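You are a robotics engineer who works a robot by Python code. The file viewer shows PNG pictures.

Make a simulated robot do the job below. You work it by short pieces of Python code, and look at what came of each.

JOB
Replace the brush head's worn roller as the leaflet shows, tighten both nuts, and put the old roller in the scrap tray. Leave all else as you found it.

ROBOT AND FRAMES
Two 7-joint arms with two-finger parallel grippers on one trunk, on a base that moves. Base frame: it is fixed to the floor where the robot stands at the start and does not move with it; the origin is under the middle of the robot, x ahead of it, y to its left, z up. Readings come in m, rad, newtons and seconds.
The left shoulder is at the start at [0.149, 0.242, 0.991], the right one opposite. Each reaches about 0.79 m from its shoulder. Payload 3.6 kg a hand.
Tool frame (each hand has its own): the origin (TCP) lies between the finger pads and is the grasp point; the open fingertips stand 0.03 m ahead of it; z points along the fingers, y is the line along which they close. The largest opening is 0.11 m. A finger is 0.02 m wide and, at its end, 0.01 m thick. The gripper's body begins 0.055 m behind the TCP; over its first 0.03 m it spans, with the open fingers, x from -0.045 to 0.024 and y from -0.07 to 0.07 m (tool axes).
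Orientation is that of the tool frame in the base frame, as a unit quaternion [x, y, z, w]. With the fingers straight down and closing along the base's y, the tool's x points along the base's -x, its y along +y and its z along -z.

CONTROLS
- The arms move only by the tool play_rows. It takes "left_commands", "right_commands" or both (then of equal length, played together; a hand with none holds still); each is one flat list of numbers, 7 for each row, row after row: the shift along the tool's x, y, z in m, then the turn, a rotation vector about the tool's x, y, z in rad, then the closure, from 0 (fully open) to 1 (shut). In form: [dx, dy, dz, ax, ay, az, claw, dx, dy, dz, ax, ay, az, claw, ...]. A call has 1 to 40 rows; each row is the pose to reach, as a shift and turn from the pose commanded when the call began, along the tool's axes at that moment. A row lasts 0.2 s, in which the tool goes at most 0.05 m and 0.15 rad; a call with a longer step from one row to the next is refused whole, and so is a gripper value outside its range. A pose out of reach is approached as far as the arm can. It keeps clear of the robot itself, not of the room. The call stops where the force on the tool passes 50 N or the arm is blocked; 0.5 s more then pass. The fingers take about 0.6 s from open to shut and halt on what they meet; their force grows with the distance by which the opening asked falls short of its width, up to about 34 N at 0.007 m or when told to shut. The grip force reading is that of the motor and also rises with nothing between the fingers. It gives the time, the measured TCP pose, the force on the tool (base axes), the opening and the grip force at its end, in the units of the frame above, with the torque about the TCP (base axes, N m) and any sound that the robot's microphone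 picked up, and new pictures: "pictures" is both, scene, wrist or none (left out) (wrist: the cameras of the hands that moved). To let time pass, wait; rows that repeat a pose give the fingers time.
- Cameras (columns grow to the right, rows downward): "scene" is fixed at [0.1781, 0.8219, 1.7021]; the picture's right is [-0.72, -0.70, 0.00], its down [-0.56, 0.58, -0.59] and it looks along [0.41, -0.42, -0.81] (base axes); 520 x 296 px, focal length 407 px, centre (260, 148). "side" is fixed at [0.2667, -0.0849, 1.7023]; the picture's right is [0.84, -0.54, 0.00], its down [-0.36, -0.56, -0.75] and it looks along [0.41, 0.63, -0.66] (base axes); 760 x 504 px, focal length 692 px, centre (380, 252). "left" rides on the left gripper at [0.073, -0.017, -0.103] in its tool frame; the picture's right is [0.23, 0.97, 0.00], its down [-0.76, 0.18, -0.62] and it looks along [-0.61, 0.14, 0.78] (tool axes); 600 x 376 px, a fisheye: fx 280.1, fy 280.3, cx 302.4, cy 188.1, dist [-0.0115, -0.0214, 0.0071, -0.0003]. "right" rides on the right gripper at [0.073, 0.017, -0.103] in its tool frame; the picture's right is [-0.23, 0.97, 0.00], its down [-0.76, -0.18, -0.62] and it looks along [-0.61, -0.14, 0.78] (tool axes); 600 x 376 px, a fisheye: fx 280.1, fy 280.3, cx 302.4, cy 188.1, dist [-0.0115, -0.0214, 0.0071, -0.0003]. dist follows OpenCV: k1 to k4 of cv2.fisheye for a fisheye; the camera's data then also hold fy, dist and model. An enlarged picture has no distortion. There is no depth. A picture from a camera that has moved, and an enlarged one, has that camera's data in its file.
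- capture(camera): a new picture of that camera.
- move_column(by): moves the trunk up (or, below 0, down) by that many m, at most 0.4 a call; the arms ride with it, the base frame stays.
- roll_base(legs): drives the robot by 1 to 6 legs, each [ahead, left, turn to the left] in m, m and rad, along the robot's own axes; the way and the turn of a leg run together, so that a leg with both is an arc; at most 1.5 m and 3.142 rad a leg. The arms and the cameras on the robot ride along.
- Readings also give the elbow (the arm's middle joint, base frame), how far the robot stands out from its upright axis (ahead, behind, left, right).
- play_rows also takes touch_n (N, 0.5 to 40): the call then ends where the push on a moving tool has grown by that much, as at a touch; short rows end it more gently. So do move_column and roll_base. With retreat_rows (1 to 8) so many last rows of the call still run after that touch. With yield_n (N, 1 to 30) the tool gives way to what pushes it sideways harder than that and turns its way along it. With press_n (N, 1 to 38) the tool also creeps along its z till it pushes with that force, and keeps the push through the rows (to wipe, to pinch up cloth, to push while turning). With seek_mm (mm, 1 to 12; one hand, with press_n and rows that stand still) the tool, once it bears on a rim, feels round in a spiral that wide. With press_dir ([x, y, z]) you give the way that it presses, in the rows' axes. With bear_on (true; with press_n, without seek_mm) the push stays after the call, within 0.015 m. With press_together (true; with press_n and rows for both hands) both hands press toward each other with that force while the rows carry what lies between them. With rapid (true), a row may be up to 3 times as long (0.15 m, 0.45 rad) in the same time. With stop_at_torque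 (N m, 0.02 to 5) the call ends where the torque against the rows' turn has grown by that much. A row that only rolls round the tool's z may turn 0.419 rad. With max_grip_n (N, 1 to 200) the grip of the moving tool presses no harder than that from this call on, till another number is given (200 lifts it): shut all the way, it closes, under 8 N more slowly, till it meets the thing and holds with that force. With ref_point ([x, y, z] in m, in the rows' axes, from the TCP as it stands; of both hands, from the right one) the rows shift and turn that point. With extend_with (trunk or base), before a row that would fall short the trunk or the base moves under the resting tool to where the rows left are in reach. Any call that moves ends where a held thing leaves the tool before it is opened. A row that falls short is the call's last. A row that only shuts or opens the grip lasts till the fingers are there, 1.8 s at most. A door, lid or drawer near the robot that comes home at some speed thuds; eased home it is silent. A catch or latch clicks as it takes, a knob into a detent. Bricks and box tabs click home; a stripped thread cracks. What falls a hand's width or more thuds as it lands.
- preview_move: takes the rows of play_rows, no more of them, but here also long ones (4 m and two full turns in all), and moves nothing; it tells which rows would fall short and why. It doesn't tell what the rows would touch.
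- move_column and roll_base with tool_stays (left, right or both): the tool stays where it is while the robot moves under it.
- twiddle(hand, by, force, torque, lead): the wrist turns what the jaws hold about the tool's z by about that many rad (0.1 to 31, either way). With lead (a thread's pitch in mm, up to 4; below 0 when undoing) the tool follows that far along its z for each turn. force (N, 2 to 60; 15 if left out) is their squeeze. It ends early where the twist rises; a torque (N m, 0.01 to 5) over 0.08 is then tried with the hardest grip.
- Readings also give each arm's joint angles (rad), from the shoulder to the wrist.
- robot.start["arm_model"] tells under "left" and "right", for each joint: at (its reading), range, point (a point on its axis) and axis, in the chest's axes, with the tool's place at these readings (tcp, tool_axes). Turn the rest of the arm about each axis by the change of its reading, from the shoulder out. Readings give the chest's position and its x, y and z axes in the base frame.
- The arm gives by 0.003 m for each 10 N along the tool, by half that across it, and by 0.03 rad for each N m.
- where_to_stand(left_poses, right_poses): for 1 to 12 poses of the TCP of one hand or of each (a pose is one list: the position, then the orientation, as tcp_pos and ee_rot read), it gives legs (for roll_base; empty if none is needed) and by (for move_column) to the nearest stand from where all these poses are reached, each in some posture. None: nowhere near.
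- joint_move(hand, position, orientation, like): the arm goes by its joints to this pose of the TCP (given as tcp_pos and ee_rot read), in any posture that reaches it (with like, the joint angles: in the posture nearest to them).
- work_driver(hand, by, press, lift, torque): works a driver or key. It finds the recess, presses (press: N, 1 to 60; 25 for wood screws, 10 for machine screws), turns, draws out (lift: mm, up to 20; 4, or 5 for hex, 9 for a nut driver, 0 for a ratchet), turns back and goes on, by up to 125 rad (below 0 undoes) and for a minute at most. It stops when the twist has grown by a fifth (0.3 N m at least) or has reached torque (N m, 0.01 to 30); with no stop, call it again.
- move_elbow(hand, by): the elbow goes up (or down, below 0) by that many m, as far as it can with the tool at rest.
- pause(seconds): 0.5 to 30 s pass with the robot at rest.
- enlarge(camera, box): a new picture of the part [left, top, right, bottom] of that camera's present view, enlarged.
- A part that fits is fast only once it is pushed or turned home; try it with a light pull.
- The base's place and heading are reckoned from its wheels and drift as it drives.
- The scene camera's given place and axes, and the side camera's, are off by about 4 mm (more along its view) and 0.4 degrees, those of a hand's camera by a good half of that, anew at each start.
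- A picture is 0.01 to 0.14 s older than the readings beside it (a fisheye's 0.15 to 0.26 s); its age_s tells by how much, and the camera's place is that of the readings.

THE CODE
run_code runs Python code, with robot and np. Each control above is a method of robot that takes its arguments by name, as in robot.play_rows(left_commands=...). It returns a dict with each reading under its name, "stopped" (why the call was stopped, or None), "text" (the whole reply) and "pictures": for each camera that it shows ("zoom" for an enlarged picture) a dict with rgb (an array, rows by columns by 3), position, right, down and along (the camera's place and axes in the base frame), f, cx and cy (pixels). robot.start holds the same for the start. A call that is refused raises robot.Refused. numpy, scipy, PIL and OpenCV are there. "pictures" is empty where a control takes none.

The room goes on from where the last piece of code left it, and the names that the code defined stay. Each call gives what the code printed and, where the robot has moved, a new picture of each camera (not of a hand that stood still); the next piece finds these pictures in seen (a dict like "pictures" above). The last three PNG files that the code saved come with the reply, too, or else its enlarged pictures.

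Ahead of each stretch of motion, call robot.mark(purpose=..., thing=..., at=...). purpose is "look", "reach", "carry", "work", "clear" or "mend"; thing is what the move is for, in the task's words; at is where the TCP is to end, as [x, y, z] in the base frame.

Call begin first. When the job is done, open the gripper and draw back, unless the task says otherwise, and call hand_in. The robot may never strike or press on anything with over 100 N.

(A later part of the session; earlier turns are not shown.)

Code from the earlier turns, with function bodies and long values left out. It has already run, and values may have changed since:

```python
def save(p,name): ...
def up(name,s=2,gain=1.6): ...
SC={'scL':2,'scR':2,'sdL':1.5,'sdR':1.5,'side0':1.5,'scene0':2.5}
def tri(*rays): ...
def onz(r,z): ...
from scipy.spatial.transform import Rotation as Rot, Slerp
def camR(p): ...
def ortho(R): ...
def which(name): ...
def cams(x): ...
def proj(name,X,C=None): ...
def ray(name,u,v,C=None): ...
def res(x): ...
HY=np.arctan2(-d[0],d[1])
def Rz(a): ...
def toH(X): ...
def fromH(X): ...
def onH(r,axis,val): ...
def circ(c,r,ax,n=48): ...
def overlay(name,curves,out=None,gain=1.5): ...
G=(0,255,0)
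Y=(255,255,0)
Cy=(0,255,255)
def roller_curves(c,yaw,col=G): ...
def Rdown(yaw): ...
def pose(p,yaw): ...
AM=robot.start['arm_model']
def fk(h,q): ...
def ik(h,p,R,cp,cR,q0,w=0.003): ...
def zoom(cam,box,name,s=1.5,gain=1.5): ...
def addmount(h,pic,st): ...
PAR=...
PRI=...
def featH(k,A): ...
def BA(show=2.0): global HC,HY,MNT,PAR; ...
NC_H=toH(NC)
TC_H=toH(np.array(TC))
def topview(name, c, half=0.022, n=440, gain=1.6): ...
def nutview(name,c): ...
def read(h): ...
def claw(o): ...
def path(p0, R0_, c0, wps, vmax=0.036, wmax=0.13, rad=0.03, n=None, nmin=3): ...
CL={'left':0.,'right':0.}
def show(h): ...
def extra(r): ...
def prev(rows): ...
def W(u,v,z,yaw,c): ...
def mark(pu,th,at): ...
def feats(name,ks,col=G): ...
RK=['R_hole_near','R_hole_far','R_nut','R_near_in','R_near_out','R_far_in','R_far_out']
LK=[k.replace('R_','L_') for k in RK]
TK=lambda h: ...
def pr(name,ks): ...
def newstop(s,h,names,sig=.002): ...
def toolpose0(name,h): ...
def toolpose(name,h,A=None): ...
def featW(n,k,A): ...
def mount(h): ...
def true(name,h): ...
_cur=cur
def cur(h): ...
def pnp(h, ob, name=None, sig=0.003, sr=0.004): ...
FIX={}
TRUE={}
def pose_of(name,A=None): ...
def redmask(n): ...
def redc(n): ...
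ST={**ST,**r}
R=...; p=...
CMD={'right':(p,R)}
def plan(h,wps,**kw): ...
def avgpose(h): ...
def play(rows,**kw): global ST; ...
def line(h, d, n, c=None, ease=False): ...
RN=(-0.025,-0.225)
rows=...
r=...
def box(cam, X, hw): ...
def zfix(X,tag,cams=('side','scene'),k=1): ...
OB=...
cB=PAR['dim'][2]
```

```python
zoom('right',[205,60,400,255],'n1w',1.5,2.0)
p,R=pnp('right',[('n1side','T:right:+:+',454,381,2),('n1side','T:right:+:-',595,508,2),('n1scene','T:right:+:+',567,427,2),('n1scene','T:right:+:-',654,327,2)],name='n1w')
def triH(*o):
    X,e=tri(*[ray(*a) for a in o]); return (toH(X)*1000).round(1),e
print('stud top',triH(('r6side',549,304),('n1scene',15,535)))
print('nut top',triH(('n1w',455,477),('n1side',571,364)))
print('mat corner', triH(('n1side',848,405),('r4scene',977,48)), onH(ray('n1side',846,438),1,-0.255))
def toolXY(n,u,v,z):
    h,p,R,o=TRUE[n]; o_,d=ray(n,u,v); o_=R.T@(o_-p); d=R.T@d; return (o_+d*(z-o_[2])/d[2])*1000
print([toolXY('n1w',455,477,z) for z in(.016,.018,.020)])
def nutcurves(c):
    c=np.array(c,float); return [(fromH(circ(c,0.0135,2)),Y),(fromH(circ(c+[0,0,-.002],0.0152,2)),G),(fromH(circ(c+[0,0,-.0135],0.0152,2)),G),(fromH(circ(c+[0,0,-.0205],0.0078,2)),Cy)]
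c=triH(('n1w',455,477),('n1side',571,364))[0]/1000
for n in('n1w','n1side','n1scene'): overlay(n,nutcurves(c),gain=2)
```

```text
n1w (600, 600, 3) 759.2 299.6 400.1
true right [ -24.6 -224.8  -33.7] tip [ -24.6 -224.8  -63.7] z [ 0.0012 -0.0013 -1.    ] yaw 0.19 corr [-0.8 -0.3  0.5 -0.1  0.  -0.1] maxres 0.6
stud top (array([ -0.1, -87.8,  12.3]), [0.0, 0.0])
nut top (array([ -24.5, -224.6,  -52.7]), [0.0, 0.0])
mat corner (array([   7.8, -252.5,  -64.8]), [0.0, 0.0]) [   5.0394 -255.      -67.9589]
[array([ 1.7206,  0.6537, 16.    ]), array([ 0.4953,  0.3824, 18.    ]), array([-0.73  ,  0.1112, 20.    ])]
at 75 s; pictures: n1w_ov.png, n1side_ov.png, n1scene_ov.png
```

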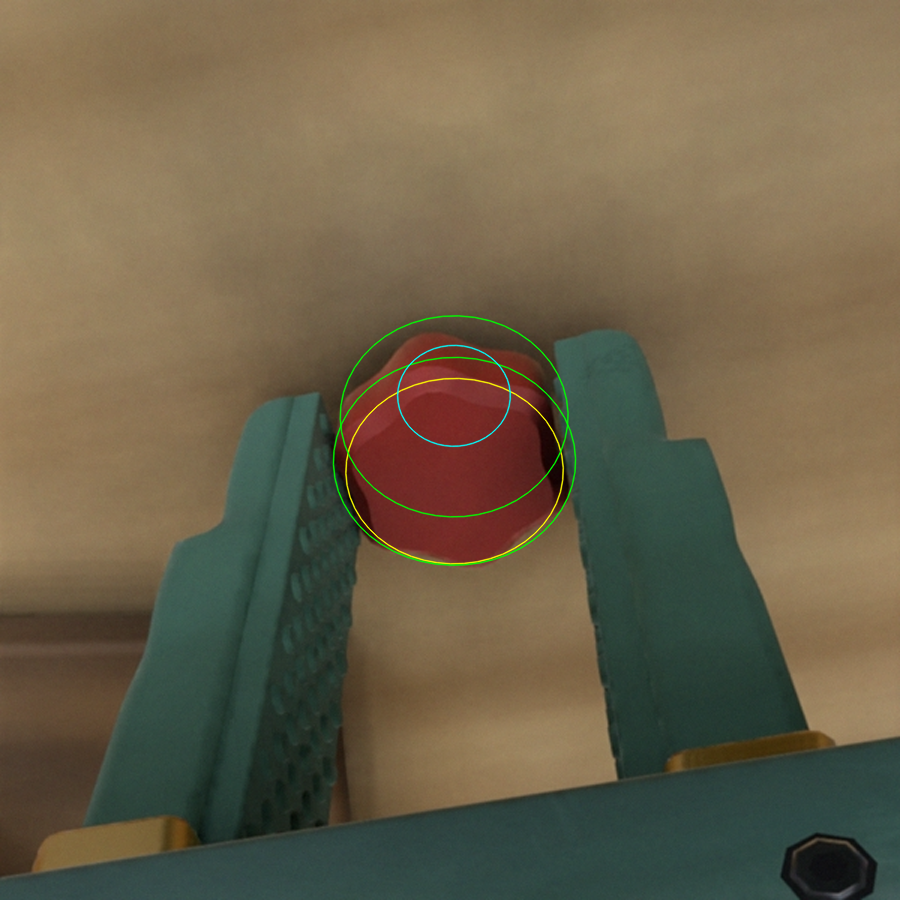

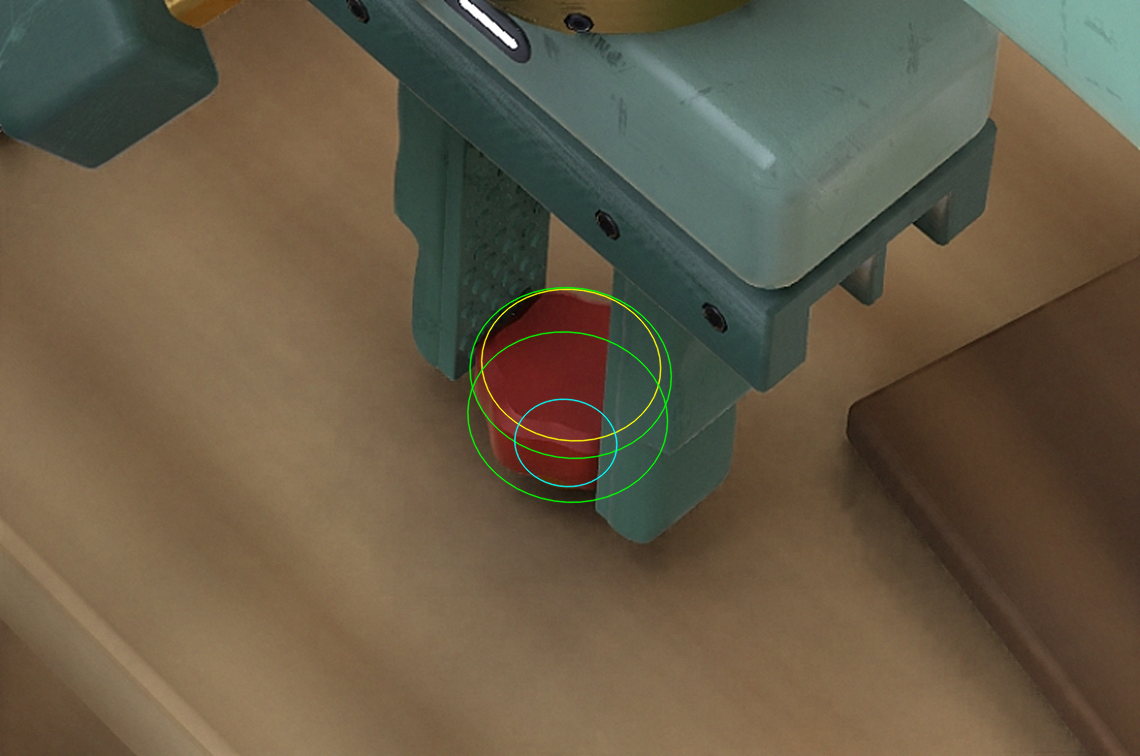

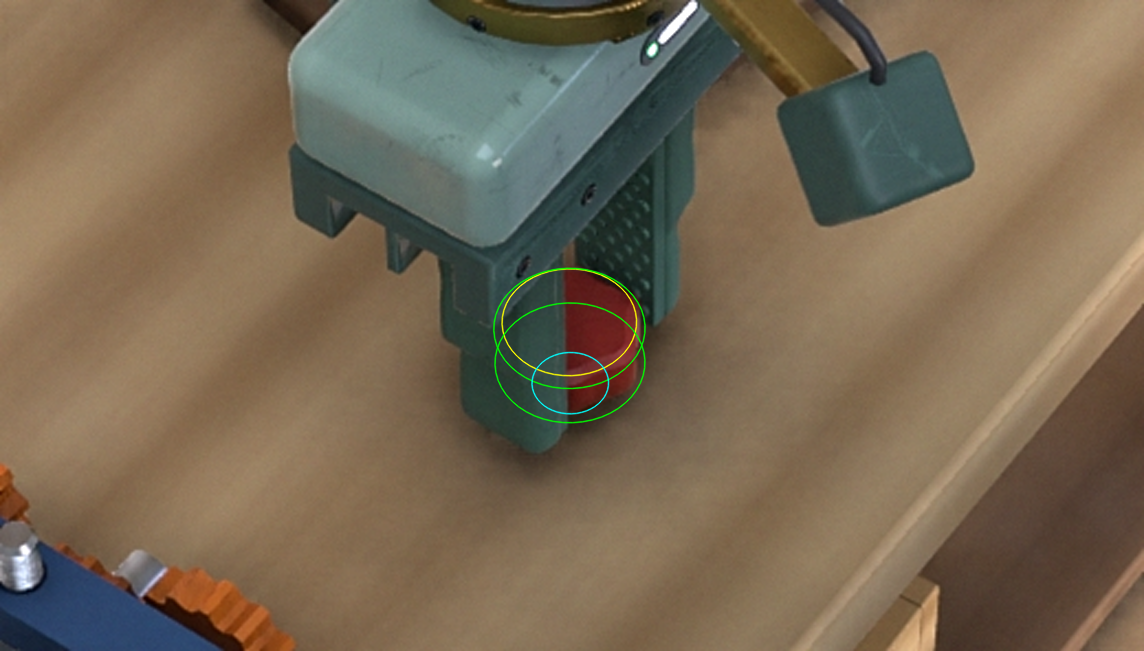

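```python
ZT=-0.0725
CMD['right']=(p,CMD['right'][1]); RNpose=(p.copy(),CMD['right'][1].copy()); rn=toH(p)
def hold(n,c): return np.c_[np.zeros((n,6)),np.full(n,c)]
mark('clear','gear-end nut',fromH([rn[0],rn[1],0.0]))
r=play({'right':hold(1,claw(0.041))})
rows=plan('right',[W(rn[0],rn[1],0.0,0,claw(.041)),W(rn[0],rn[1]+.015,0.065,0,claw(.035)),W(0,-cB,0.072,0,claw(.026)),W(0,-cB,0.04,0,claw(.026))],vmax=0.03,rad=0.02)
mark('reach','gear-end bar',fromH([0,-cB,0.023]))
r=play({'right':rows})
if not r['stopped']: r=play({'right':line('right',[0,0,-0.017],6)},touch_n=3.0)
zoom('right',[190,20,420,250],'b1w',1.6,2.0); zfix([0,-cB,0],'b1')
for n in('b1w','b1side','b1scene'): pr(n,RK+TK('right'))
```

```text
t 75.7 stopped None ["right joints allow a turn about the tool's z of: [5.76, -0.698]"]
 cmd [ -24.6 -224.8  -33.7]
right camTCP(H) [ -24.3 -223.7  -34.6] read(H) [ -22.2 -225.1  -34.9] zaxis(H) [-0.0009 -0.0006 -1.    ] yaw 0.11 F(H) [-1.  -0.   0.1] T [0.02, 0.01, 0.03] open 0.0412 0.0 q [2.389, 0.529, -1.799, 2.053, -1.735, 1.686, -2.208]
t 78.5 stopped None ["right joints allow a turn about the tool's z of: [5.76, -0.698]"]
 cmd [  0.  -87.7  40. ]
right camTCP(H) [ -0.4 -86.   38.9] read(H) [  1.3 -87.8  38.3] zaxis(H) [ 0.0037 -0.0018 -1.    ] yaw -0.0 F(H) [ 0.5 -0.7  0.3] T [0.02, -0.02, 0.03] open 0.0267 0.0 q [2.471, 0.079, -1.702, 1.545, -1.621, 1.831, -2.307]
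t 80.2 stopped None ["right joints allow a turn about the tool's z of: [5.236, -0.698]"]
 cmd [  0.  -87.7  23. ]
right camTCP(H) [  0.4 -86.4  22.7] read(H) [  1.3 -89.1  20.9] zaxis(H) [ 0.0027 -0.0014 -1.    ] yaw 0.07 F(H) [-0.  -0.2 -0.2] T [0.03, -0.01, -0.01] open 0.0267 0.1 q [2.44, 0.082, -1.712, 1.571, -1.637, 1.796, -2.274]
b1w (600, 600, 3) 587.3 291.9 449.4
b1side (504, 760, 3) 4361.9 424.1 -289.8
b1scene (296, 520, 3) 2407.2 538.2 106.6
b1w {'R_hole_near': (372.0, 257.0), 'R_hole_far': (525.0, 824.0), 'R_nut': (464.0, 679.0), 'R_near_in': (412.0, 150.0), 'R_near_out': (284.0, 185.0), 'R_far_in': (574.0, 853.0), 'R_far_out': (495.0, 866.0), 'T:right:+:+': (545.0, 507.0), 'T:right:+:-': (368.0, 545.0), 'T:right:-:+': (566.0, 614.0), 'T:right:-:-': (401.0, 647.0)}
b1side {'R_hole_near': (330.0, 536.0), 'R_hole_far': (797.0, 220.0), 'R_nut': (568.0, 287.0), 'R_near_in': (250.0, 540.0), 'R_near_out': (314.0, 598.0), 'R_far_in': (808.0, 165.0), 'R_far_out': (873.0, 216.0), 'T:right:+:+': (479.0, 395.0), 'T:right:+:-': (596.0, 494.0), 'T:right:-:+': (569.0, 334.0), 'T:right:-:-': (686.0, 430.0)}
b1scene {'R_hole_near': (785.0, 458.0), 'R_hole_far': (357.0, 200.0), 'R_nut': (557.0, 261.0), 'R_near_in': (802.0, 514.0), 'R_near_out': (854.0, 455.0), 'R_far_in': (290.0, 203.0), 'R_far_out': (344.0, 148.0), 'T:right:+:+': (565.0, 423.0), 'T:right:+:-': (660.0, 319.0), 'T:right:-:+': (482.0, 373.0), 'T:right:-:-': (578.0, 269.0)}
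at 80 s; pictures: scene, right, side, b1w.png, b1side.png, b1scene.png
```

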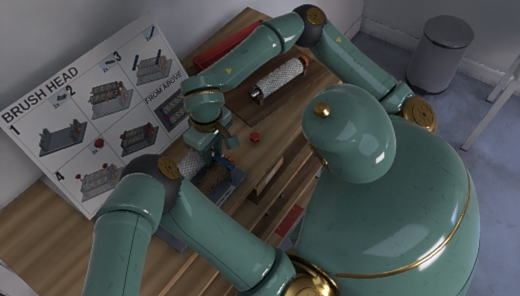

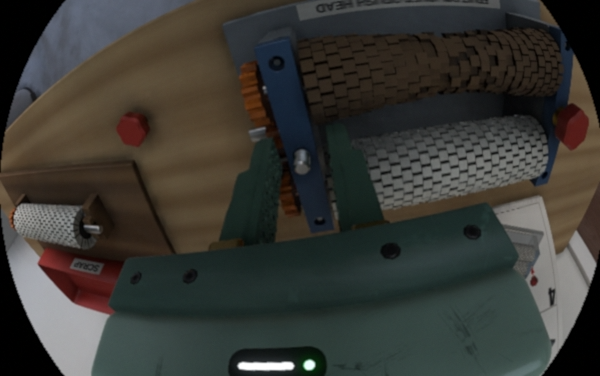

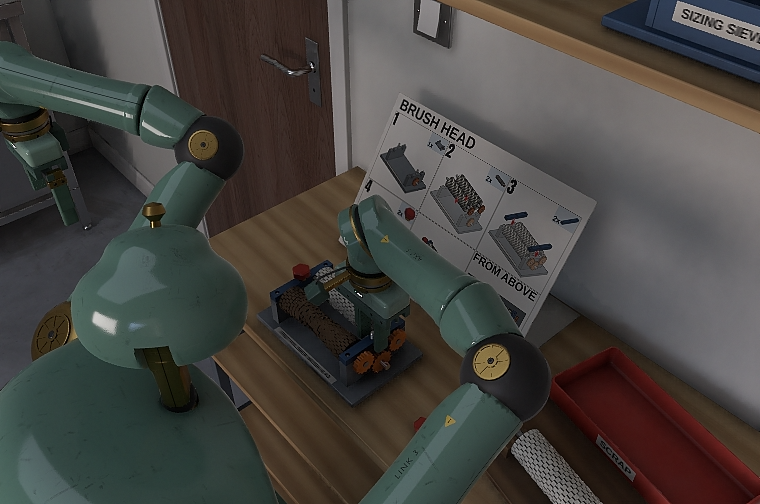

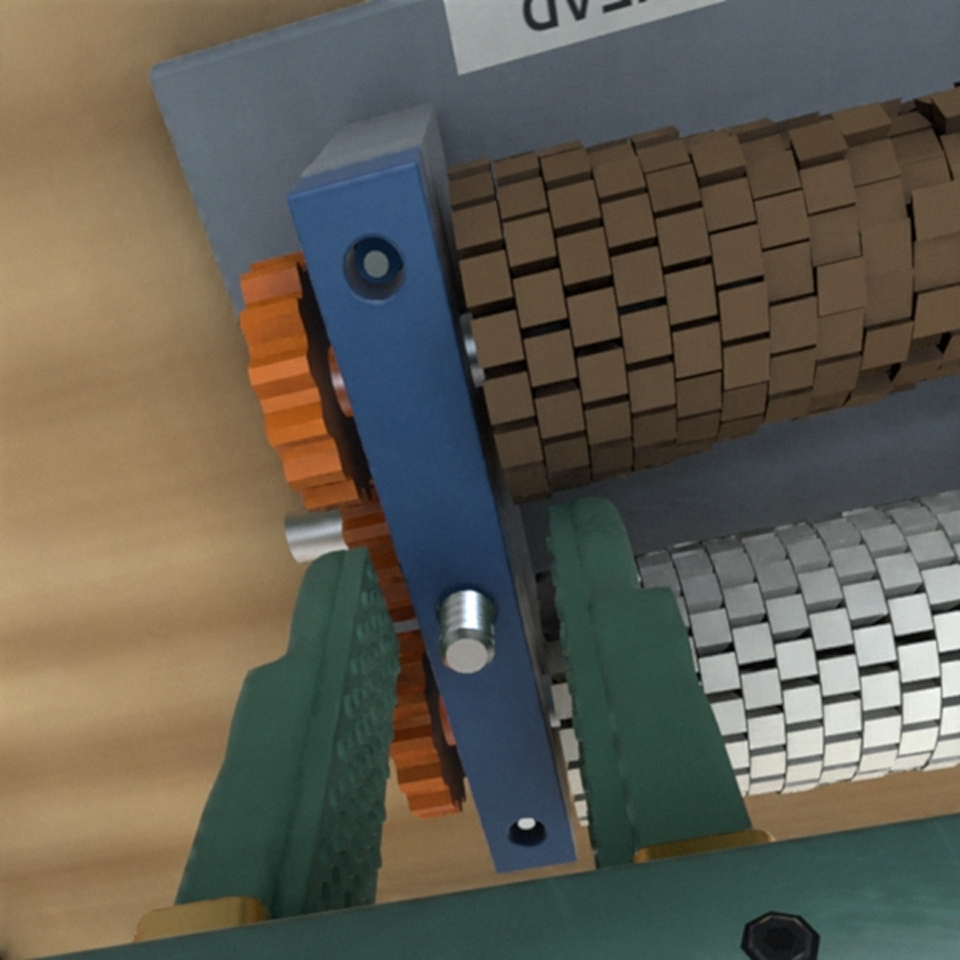

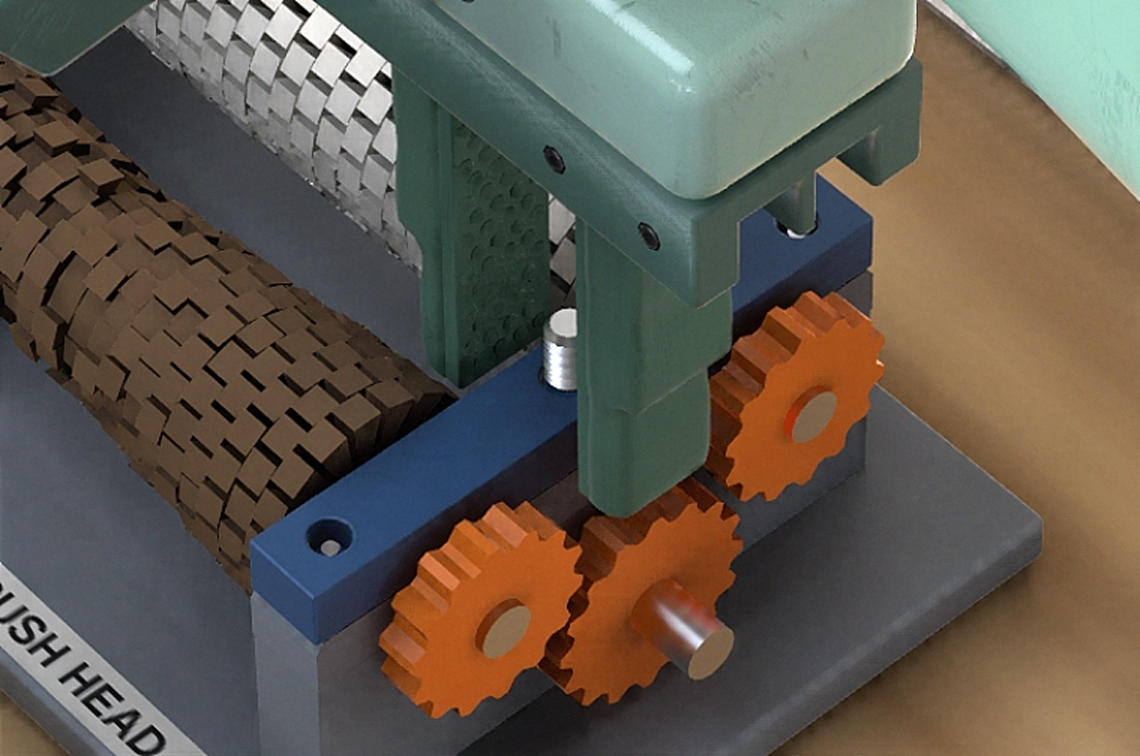

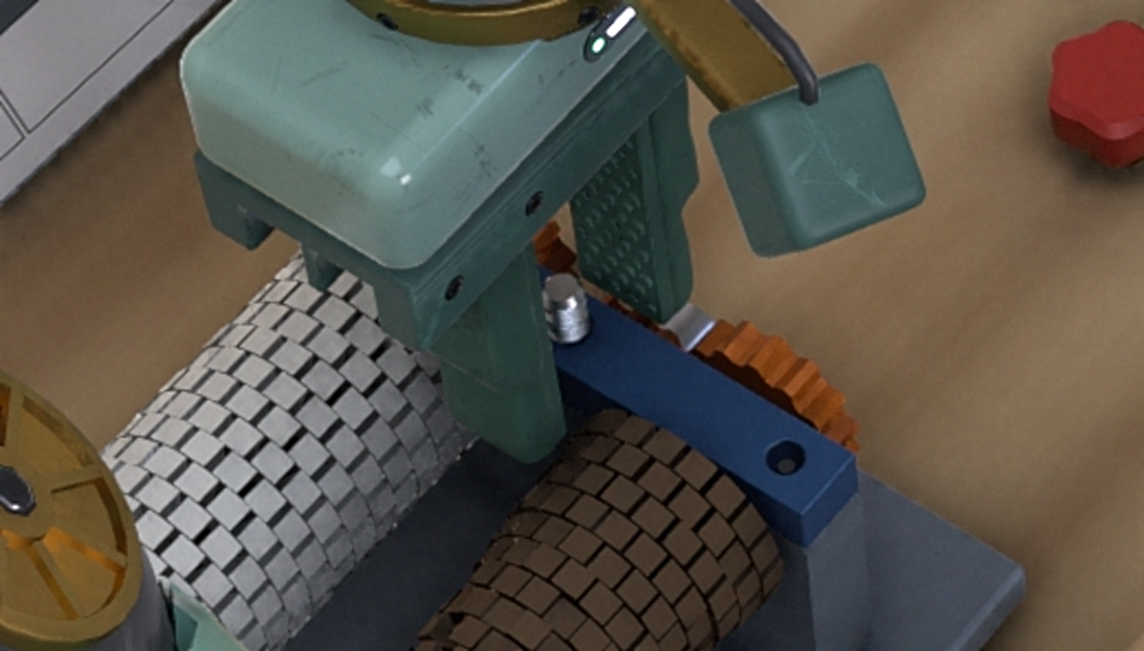

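```python
PAR['R_stud']=np.array([0,-cB,.0123]); PAR['L_stud']=np.array([0,cB,.0123]); PRI['R_stud']=(PAR['R_stud'].copy(),[.0003]*3); PRI['L_stud']=(PAR['L_stud'].copy(),[.0003]*3)
p,R=pnp('right',[('b1w','R_hole_near',375,268,2),('b1w','R_hole_far',527,832,1.5),('b1w','R_near_in',416,162,2),('b1w','R_near_out',288,198,2),('b1w','R_far_in',576,861,2),('b1w','R_far_out',496,873,2),('b1w','R_stud',468,655,1.5),('b1scene','T:right:+:-',661,323,2),('b1side','T:right:+:-',579,493,2)])
CMD['right']=(p,CMD['right'][1]); print(toH(p))
pb=toH(p)
rows=np.vstack([line('right',[0,-cB-pb[1],0],1,1.0)]*3)
r=play({'right':rows}); RBgrip=(CMD['right'][0].copy(),CMD['right'][1].copy())
zoom('right',[190,20,420,250],'b2w',1.6,2.0)
RB=(0.02,-0.168)
assert 0.011<r['right_opening']<0.018
mark('carry','gear-end bar',fromH([*RB,ZT+0.0116+pb[2]]))
r=play({'right':line('right',[0,0,0.028],7)},touch_n=12)
if not r['stopped']:
    zoom('right',[190,20,420,250],'b3w',1.6,2.0)
    zb=ZT+0.0116+pb[2]
    rows=plan('right',[W(pb[0],-cB,0.075,0,1),W(RB[0],RB[1],0.068,0,1),W(*RB,zb+0.004,0,1)],vmax=0.03,rad=0.02)
    r=play({'right':rows})
    if not r['stopped']: r=play({'right':line('right',[0,0,-0.009],7)},touch_n=2.0)
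    zoom('right',[190,20,420,250],'b4w',1.6,2.0)
```

```text
true right [ -0.6 -87.2  22. ] tip [ -0.4 -87.3  -8. ] z [ 0.006  -0.0026 -1.    ] yaw 0.17 corr [-1.1 -0.5 -1.2 -0.2 -1.9  0.2] maxres 2.4
[-0.0006 -0.0872  0.022 ]
t 81.2 stopped None ["right joints allow a turn about the tool's z of: [5.236, -0.698]"]
 cmd [ -0.6 -87.7  22. ]
right camTCP(H) [  0.5 -86.4  21.9] read(H) [  2.5 -89.1  21.6] zaxis(H) [ 0.0026  0.     -1.    ] yaw -0.01 F(H) [-0.3  0.6 -0.2] T [0.04, -0.01, 0.0] open 0.0147 33.4 q [2.44, 0.082, -1.712, 1.567, -1.637, 1.796, -2.278]
b2w (600, 600, 3) 587.3 291.9 449.4
t 83.0 stopped None ["right joints allow a turn about the tool's z of: [5.411, -0.524]"]
 cmd [ -0.6 -87.7  50. ]
right camTCP(H) [ -0.9 -87.9  50.3] read(H) [  0.8 -89.3  49.4] zaxis(H) [ 0.0019 -0.002  -1.    ] yaw 0.05 F(H) [ 0.1  0.1 -0.4] T [0.02, 0.0, 0.0] open 0.0147 34.1 q [2.492, 0.077, -1.696, 1.525, -1.609, 1.854, -2.334]
b3w (600, 600, 3) 587.3 291.9 449.4
t 85.5 stopped None ["right joints allow a turn about the tool's z of: [5.76, -0.698]"]
 cmd [  20.  -168.   -34.9]
right camTCP(H) [  20.5 -167.9  -34.6] read(H) [  21.8 -169.8  -34.3] zaxis(H) [ 0.0013 -0.0012 -1.    ] yaw -0.05 F(H) [-1.2 -0.2  0.1] T [0.02, -0.01, -0.02] open 0.0147 34.2 q [2.349, 0.321, -1.798, 1.777, -1.728, 1.695, -2.279]
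t 87.5 stopped stopped in row 7 (right hand): the force on the tool changed by as much as was asked; the commanded pose now lies on the row's line, as far along as the tool got ["right joints allow a turn about the tool's z of: [5.76, -0.698]", "stopped in row 7 (right hand): the force on the tool changed by as much as was asked; the commanded pose now lies on the row's line, as far along as the tool got"]
 cmd [  20.  -168.   -40.7]
right camTCP(H) [  22.4 -169.2  -41.6] read(H) [  22.4 -169.9  -40.2] zaxis(H) [ 0.0031 -0.0017 -1.    ] yaw -0.02 F(H) [ 0.1 -0.5 -0.3] T [0.01, 0.02, 0.0] open 0.0147 33.9 q [2.339, 0.321, -1.801, 1.778, -1.735, 1.686, -2.274]
b4w (600, 600, 3) 587.3 291.9 449.4
at 87 s; pictures: scene, right, side, b2w.png, b3w.png, b4w.png
```

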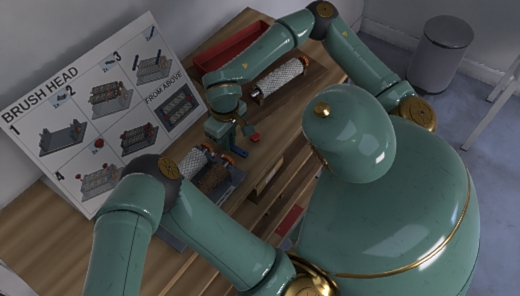

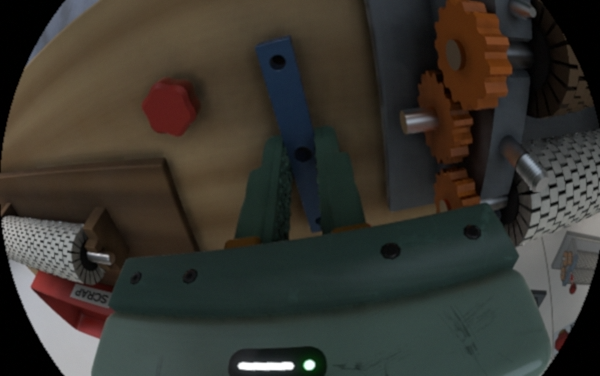

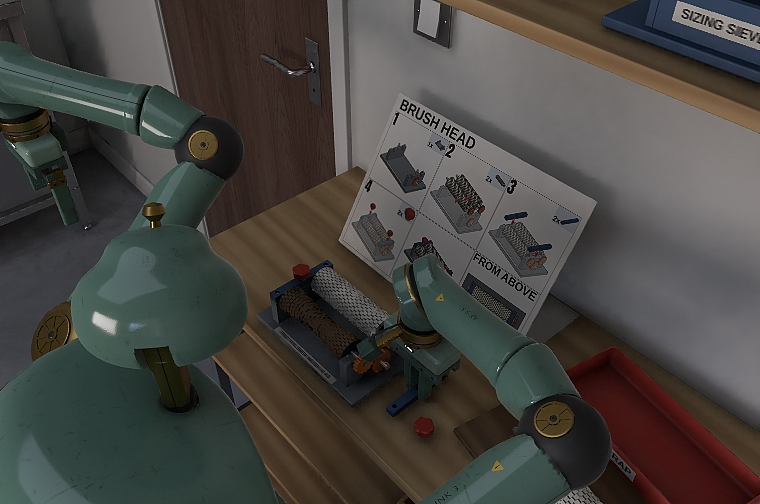

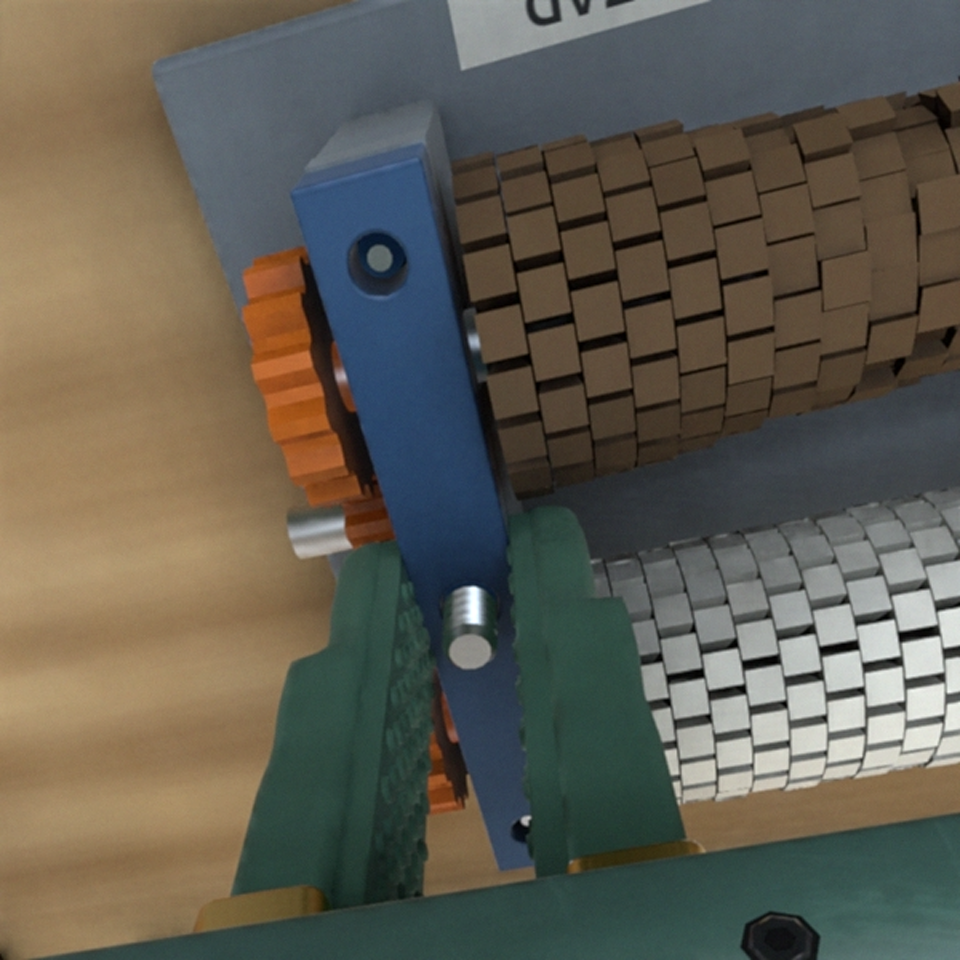

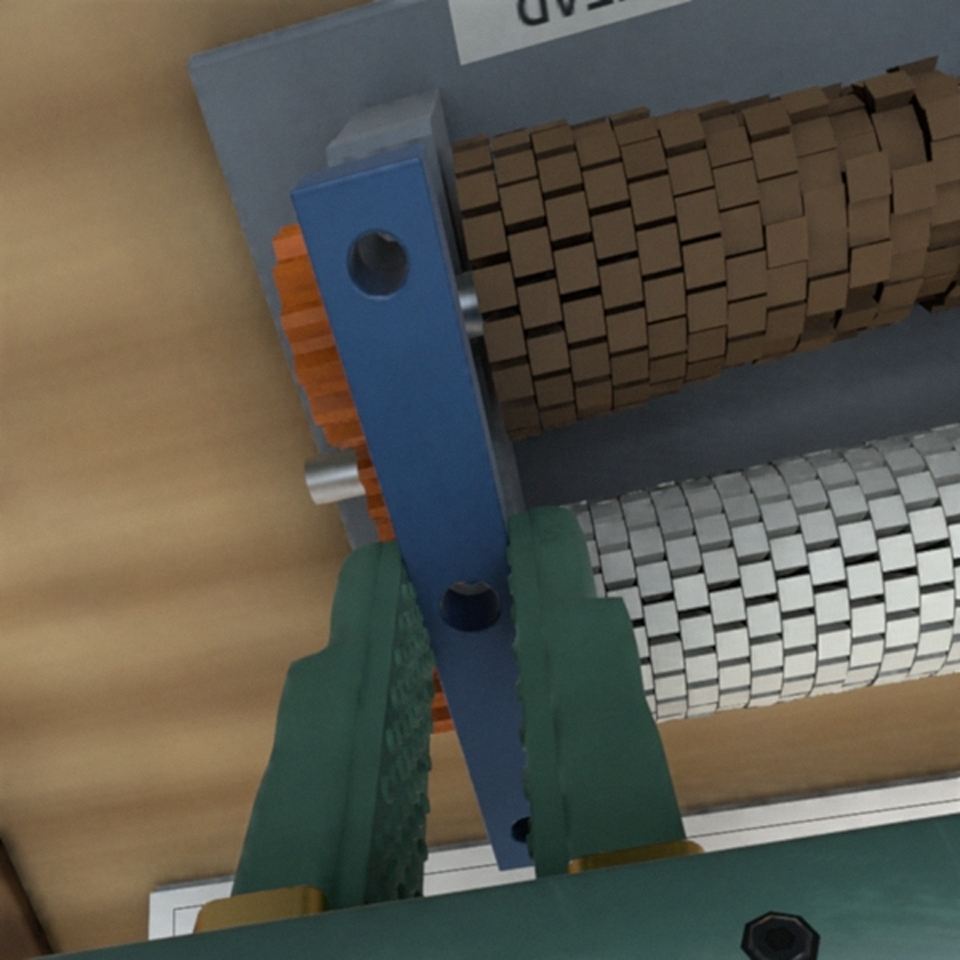

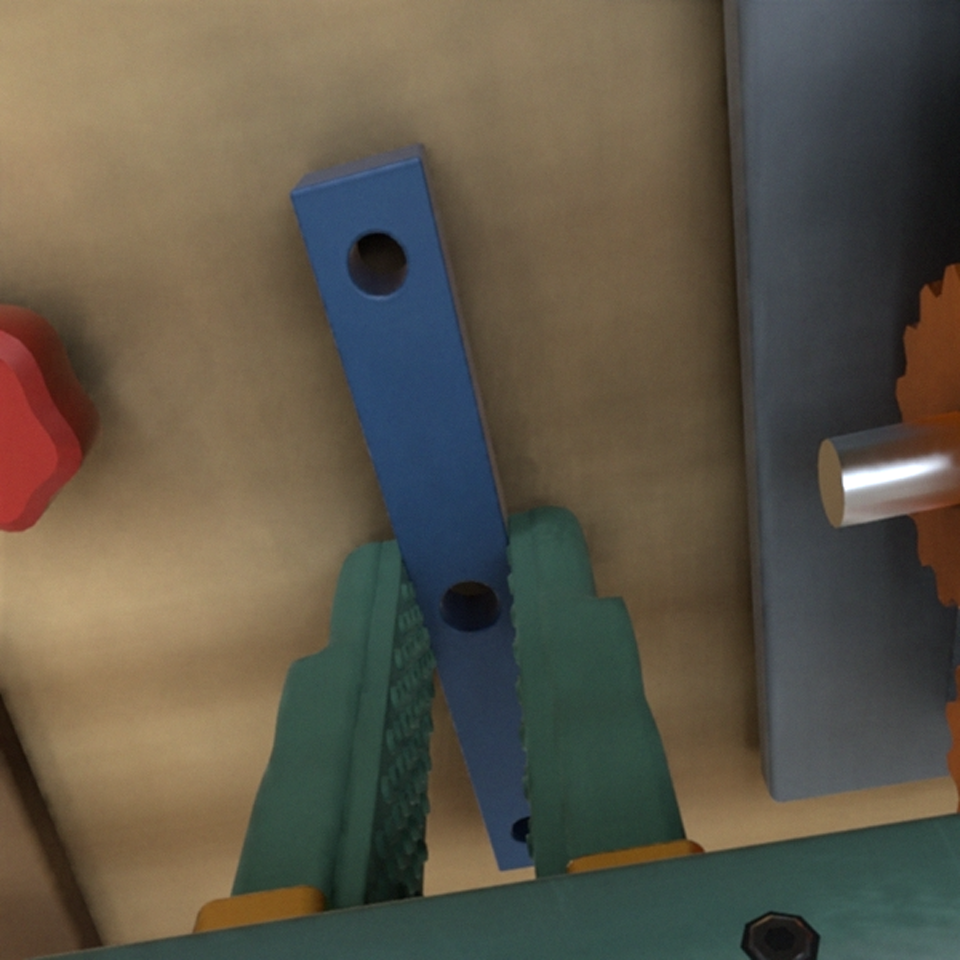

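```python
zfix([*RB,-0.06],'b4')
for n in('b4side','b4scene'): pr(n,TK('right'))
cp=np.array(ST['chest position']); cR=np.array(ST['chest axes']).T; print(cp)
def sols(h,p,R,n=25):
    rg=np.array(AM[h]['range']); rs=np.random.RandomState(0); out=[]
    for i in range(n):
        q,e,el=ik(h,p,R,cp,cR,rs.uniform(rg[:,0],rg[:,1]))
        if e<1e-3 and not any(np.abs(q-o[0]).max()<.3 for o in out): out.append((q,el))
    for q,el in out: print(q.round(2),toH(el).round(2),'margin',np.minimum(q-rg[:,0],rg[:,1]-q).min().round(2))
for yaw in(0,60,-60):
    print(yaw); w=W(0,cB,0.062,yaw,0); sols('left',w[0],w[1])
CMD['left']=avgpose('left')
for yaw in (0,60):
    rows=plan('left',[W(-0.01,cB,0.11,yaw,claw(.044)),W(0,cB,0.062,yaw,claw(.044))]); prev({'left':rows})
```

```text
b4side (504, 760, 3) 4361.9 140.6 -598.5
b4scene (296, 520, 3) 2407.2 449.4 171.7
b4side {'T:right:+:+': (514.0, 420.0), 'T:right:+:-': (584.0, 480.0), 'T:right:-:+': (600.0, 354.0), 'T:right:-:-': (670.0, 413.0)}
b4scene {'T:right:+:+': (589.0, 389.0), 'T:right:+:-': (637.0, 336.0), 'T:right:-:+': (512.0, 344.0), 'T:right:-:-': (560.0, 292.0)}
[0.2923 0.4159 0.997 ]
0
[ 2.5   0.87 -1.67  1.95 -1.87  2.16 -2.78] [-0.15  0.33  0.19] margin 0.22
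[ 2.49  0.87 -1.66  1.95  2.78 -2.17  1.87] [-0.15  0.33  0.19] margin 0.08
[-0.34  2.34  1.09  1.95 -1.58  1.87 -2.74] [-0.18  0.32  0.25] margin 0.23
[-0.36  2.33  1.11  1.95  2.75 -1.88  1.61] [-0.18  0.32  0.24] margin 0.11
60
[-0.34  2.34  1.09  1.95 -1.58  1.87 -1.69] [-0.18  0.32  0.24] margin 0.23
[-0.25  2.38  0.97  1.95  2.76 -1.78  2.55] [-0.19  0.31  0.26] margin 0.1
[ 2.44  0.87 -1.6   1.95 -1.92  2.22 -1.75] [-0.14  0.33  0.18] margin 0.53
-60
[-0.35  2.34  1.09  1.95 -1.58  1.87  2.5 ] [-0.18  0.32  0.24] margin 0.23
[ 2.39  0.87 -1.53  1.95 -1.98  2.27  2.41] [-0.14  0.33  0.17] margin 0.56
[-0.37  2.33  1.13  1.95  2.75 -1.9   0.57] [-0.17  0.32  0.24] margin 0.11
left hand would fall short: row 7, 8, 9, 10, 11, 12, 13, 14, 15, 16 (row 7: joint 2, 6 at its end (1 is at the shoulder); short by 0.01 m and 0.0 rad; another posture of the arm reaches the last pose; with extend_with the robot looks for a place from which the rows are in reach)
left hand would fall short: row 7, 8, 9, 10, 11, 12, 13, 14, 15, 16 (row 7: joint 2, 6 at its end (1 is at the shoulder); short by 0.01 m and 0.035 rad; another posture of the arm reaches the last pose; with extend_with the robot looks for a place from which the rows are in reach)
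at 87 s; pictures: scene, side, b4side.png, b4scene.png
```

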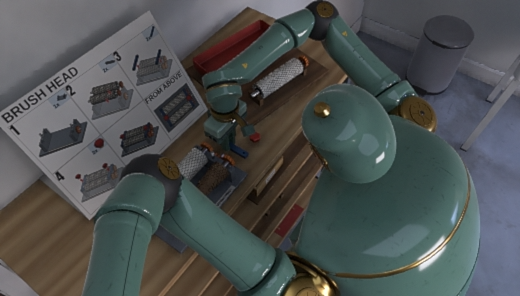

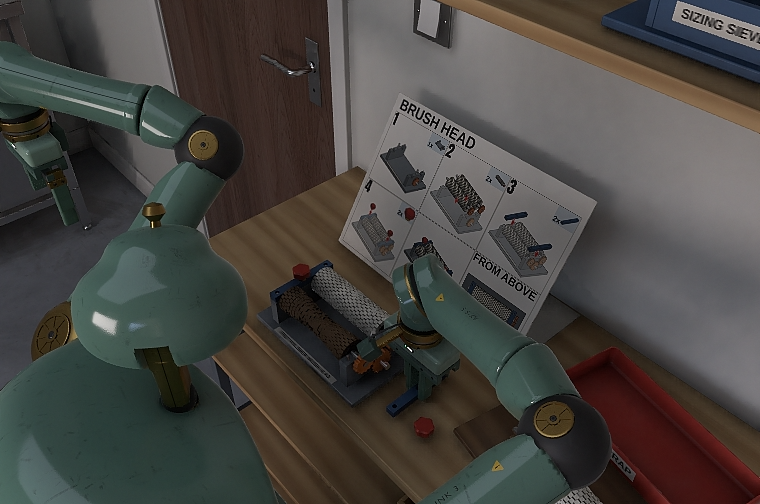

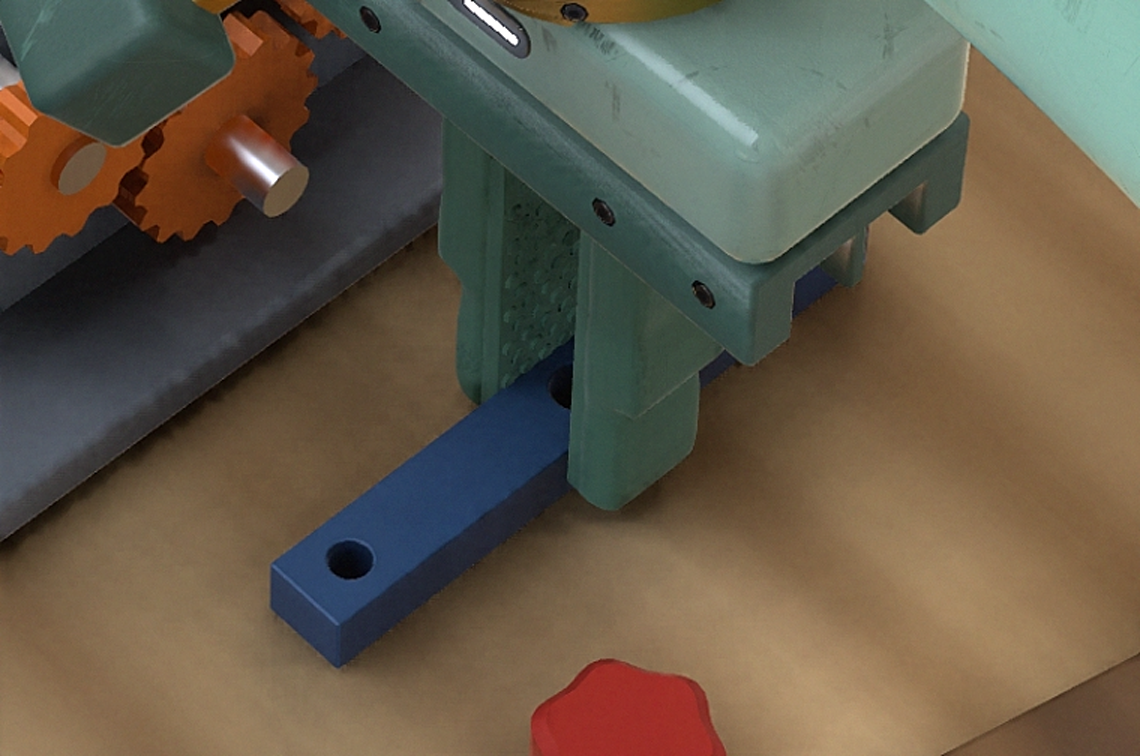

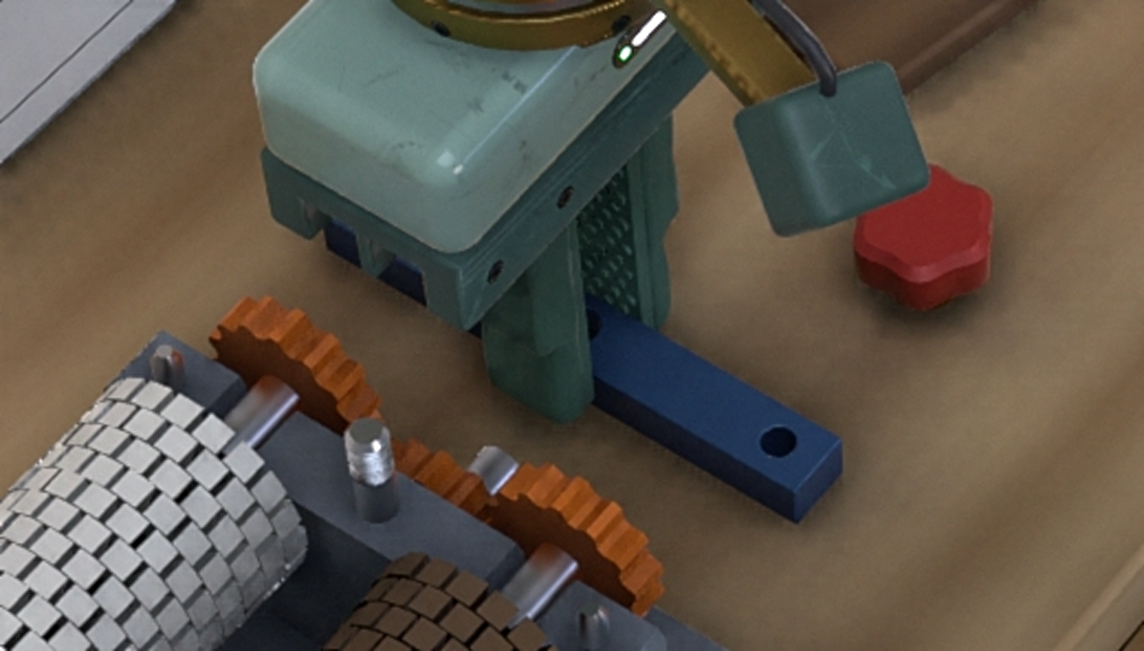

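```python
print('bar near hole',triH(('b4side',350,559),('b4scene',778,441)))
print('pins',triH(('b4scene',167,353),('r2side',778,212)),triH(('b4scene',593,612),('r2side',311,528)))
q0=np.array(ST['left_joint angles'])
w=W(-0.015,0.11,0.125,60,0); qL,e,el=ik('left',w[0],w[1],cp,cR,np.array([2.44,.87,-1.6,1.95,-1.92,2.22,-1.75])); print(qL,e)
for s in np.linspace(0,1,11):
    p,R,pts=fk('left',q0+(qL-q0)*s); print(round(s,1),toH(cp+cR@p).round(3),(Rz(-HY)@cR@R[:,2]).round(2),toH(cp+cR@pts[3]).round(2),toH(cp+cR@pts[5]).round(2))
for x in[(0,cB,.022,0),(0,.19,-.034,60),(0,.19,-.034,0),(-.02,.24,.09,30),(-.02,.24,.09,15)]:
    w=W(*x,0); q,e,el=ik('left',w[0],w[1],cp,cR,qL); print(x,q.round(2),round(e,4),toH(el).round(2))
qR=np.array(ST['right_joint angles'])
NC=fromH(NC_H*1.009); TCc=TC_H.mean(0)*1.009; print(NC_H*1.009,TCc)
for x in[(0.0,-.19,.08,-90),(-.033,0,.003,-90),(-.033,0,.1,-90),(TCc[0],TCc[1],.08,-102),(TCc[0],TCc[1],-.02,-102),(.03,-.42,-.01,-102)]:
    w=W(*x,0); q,e,el=ik('right',w[0],w[1],cp,cR,qR); print(x,q.round(2),round(e,4),toH(el).round(2))
```

```text
bar near hole (array([ -29.6, -168.7,  -61.3]), [0.0, 0.0])
pins (array([ 49.4, -87.9,  -2.6]), [0.3, 0.3]) (array([-50.1, -87.7,  -2.7]), [0.3, 0.3])
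[ 2.6075  0.8858 -1.6156  1.8653 -1.9347  2.4139 -1.9525] 4.115583000209328e-05
0.0 [-0.259  0.358  0.162] [-0. -0. -1.] [-0.09  0.13  0.27] [-0.26  0.36  0.35]
0.1 [-0.329  0.327  0.202] [-0.13  0.01 -0.99] [-0.1   0.16  0.27] [-0.31  0.32  0.39]
0.2 [-0.379  0.273  0.238] [-0.23 -0.03 -0.97] [-0.11  0.18  0.27] [-0.34  0.28  0.42]
0.3 [-0.401  0.204  0.266] [-0.29 -0.1  -0.95] [-0.11  0.2   0.27] [-0.35  0.22  0.45]
0.4 [-0.393  0.132  0.284] [-0.3  -0.2  -0.93] [-0.12  0.22  0.27] [-0.34  0.17  0.46]
0.5 [-0.354  0.067  0.291] [-0.26 -0.28 -0.92] [-0.13  0.24  0.27] [-0.3   0.12  0.47]
0.6 [-0.292  0.022  0.285] [-0.19 -0.33 -0.93] [-0.13  0.25  0.26] [-0.26  0.08  0.46]
0.7 [-0.215  0.002  0.265] [-0.1  -0.32 -0.94] [-0.14  0.27  0.25] [-0.2   0.06  0.44]
0.8 [-0.136  0.012  0.23 ] [-0.02 -0.26 -0.97] [-0.15  0.29  0.24] [-0.13  0.06  0.41]
0.9 [-0.066  0.049  0.182] [ 0.02 -0.15 -0.99] [-0.16  0.31  0.23] [-0.07  0.08  0.37]
1.0 [-0.015  0.11   0.125] [ 0. -0. -1.] [-0.17  0.33  0.21] [-0.01  0.11  0.31]
(0, np.float64(0.08772993502163547), 0.022, 0) [ 2.41  0.89 -1.68  2.02 -1.89  2.06 -2.7 ] 0.0 [-0.15  0.33  0.17]
(0, 0.19, -0.034, 60) [ 2.21  1.2  -1.62  2.06 -2.11  2.11 -1.94] 0.0 [-0.21  0.39  0.11]
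(0, 0.19, -0.034, 0) [ 2.33  1.19 -1.76  2.06 -2.05  2.04 -2.96] 0.0001 [-0.21  0.39  0.12]
(-0.02, 0.24, 0.09, 30) [ 2.71  1.21 -1.82  1.88 -2.16  2.52 -2.91] 0.0001 [-0.24  0.39  0.17]
(-0.02, 0.24, 0.09, 15) [ 2.95  1.17 -2.13  1.91 -1.93  2.27 -2.98] 0.0147 [-0.25  0.39  0.19]
[ 0.0304 -0.4204 -0.0317] [ 0.187  -0.4553 -0.0256]
(0.0, -0.19, 0.08, -90) [ 2.44  0.38 -1.55  1.73 -1.79  2.1  -0.91] 0.0 [-0.08 -0.46  0.22]
(-0.033, 0, 0.003, -90) [ 2.32 -0.18 -1.59  1.39 -1.79  1.88 -0.61] 0.0 [-0.06 -0.29  0.19]
(-0.033, 0, 0.1, -90) [ 2.51 -0.22 -1.53  1.19 -1.73  2.09 -0.84] 0.0001 [-0.09 -0.28  0.24]
(np.float64(0.1869830946170576), np.float64(-0.4552519152324456), 0.08, -102) [ 2.43  0.53 -1.91  0.86 -2.    2.23 -1.87] 0.0 [-0.09 -0.51  0.2 ]
(np.float64(0.1869830946170576), np.float64(-0.4552519152324456), -0.02, -102) [ 2.24  0.66 -1.81  1.09 -2.    1.99 -1.61] 0.0 [-0.09 -0.54  0.15]
(0.03, -0.42, -0.01, -102) [ 2.28  1.03 -1.65  1.93 -2.06  2.11 -1.18] 0.0 [-0.17 -0.63  0.13]
at 87 s; pictures: none, as the robot has not moved
```

```python
ZT=-0.073
CMD['right']=(fromH([0.0197,-0.1686,-0.0395]),CMD['right'][1]); RBpose=(CMD['right'][0].copy(),CMD['right'][1].copy()); rb=toH(RBpose[0])
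mark('clear','gear-end bar',fromH([0.0,-0.18,0.08]))
rows=plan('right',[W(rb[0],rb[1],0.005,0,claw(.03)),W(0.0,-0.18,0.08,-70,claw(.052))],rad=0.02); rows[:,6]=np.minimum(rows[:,6],claw(.03))
r=play({'right':np.vstack([hold(1,claw(.03)),rows])})
w=W(-0.012,0.10,0.115,60,0)
mark('reach','plain-end nut',fromH([0,cB,0.039]))
r=robot.joint_move(hand='left',position=[float(x) for x in w[0]],orientation=[float(x) for x in Rot.from_matrix(w[1]).as_quat()],like=[float(x) for x in qL]); ST={**ST,**r}; extra(r); show('left'); show('right')
CMD['left']=(w[0],w[1])
zoom('left',[190,20,420,250],'l2w',1.8,2.0); zfix([0,cB,0.04],'l2',k=1.2)
for n in('l2w','l2side','l2scene'): pr(n,LK+TK('left'))
```

```text
t 91.2 stopped None ["right joints allow a turn about the tool's z of: [4.189, -1.745]"]
 cmd [   0. -180.   80.]
right camTCP(H) [   1.  -179.2   79. ] read(H) [   2.8 -179.6   79.7] zaxis(H) [-0.0001 -0.0068 -1.    ] yaw -70.17 F(H) [0.3 0.6 1.1] T [0.03, 0.03, 0.01] open 0.0518 0.0 q [2.552, 0.347, -1.691, 1.702, -1.634, 1.955, -1.236]
t 96.1 stopped None []
left camTCP(H) [-12.6 101.  114.9] read(H) [-13.4 100.  115.4] zaxis(H) [-0.0044  0.0021 -1.    ] yaw 60.04 F(H) [-0.3  0.6 -0.4] T [0.0, 0.01, 0.01] open 0.1099 0.0 q [2.573, 0.864, -1.6, 1.88, -1.92, 2.375, -1.892]
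right camTCP(H) [   2.4 -180.    79.8] read(H) [   2.3 -180.1   78.4] zaxis(H) [-0.0013 -0.0066 -1.    ] yaw -70.03 F(H) [-0.2 -0.8  0.5] T [0.02, 0.02, 0.01] open 0.0518 0.1 q [2.553, 0.347, -1.695, 1.7, -1.63, 1.95, -1.237]
l2w (600, 600, 3) 587.3 291.9 449.4
l2side (504, 760, 3) 3634.9 800.0 210.0
l2scene (296, 520, 3) 2006.0 763.2 -113.5
l2w {'L_hole_near': (687.0, 319.0), 'L_hole_far': (216.0, 468.0), 'L_nut': (435.0, 432.0), 'L_near_in': (730.0, 260.0), 'L_near_out': (744.0, 344.0), 'L_far_in': (156.0, 446.0), 'L_far_out': (192.0, 515.0), 'T:left:+:+': (915.0, 670.0), 'T:left:+:-': (122.0, 502.0), 'T:left:-:+': (859.0, 776.0), 'T:left:-:-': (122.0, 632.0)}
l2side {'L_hole_near': (392.0, 633.0), 'L_hole_far': (772.0, 412.0), 'L_nut': (578.0, 448.0), 'L_near_in': (375.0, 676.0), 'L_near_out': (331.0, 636.0), 'L_far_in': (830.0, 410.0), 'L_far_out': (785.0, 374.0), 'T:left:+:+': (183.0, 278.0), 'T:left:+:-': (746.0, 201.0), 'T:left:-:+': (175.0, 215.0), 'T:left:-:-': (731.0, 140.0)}
l2scene {'L_hole_near': (799.0, 552.0), 'L_hole_far': (430.0, 294.0), 'L_nut': (590.0, 372.0), 'L_near_in': (863.0, 549.0), 'L_near_out': (810.0, 609.0), 'L_far_in': (422.0, 243.0), 'L_far_out': (368.0, 298.0), 'T:left:+:+': (672.0, 525.0), 'T:left:+:-': (492.0, 37.0), 'T:left:-:+': (564.0, 569.0), 'T:left:-:-': (391.0, 75.0)}
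at 96 s; pictures: scene, right, left, side, l2w.png, l2side.png, l2scene.png
```

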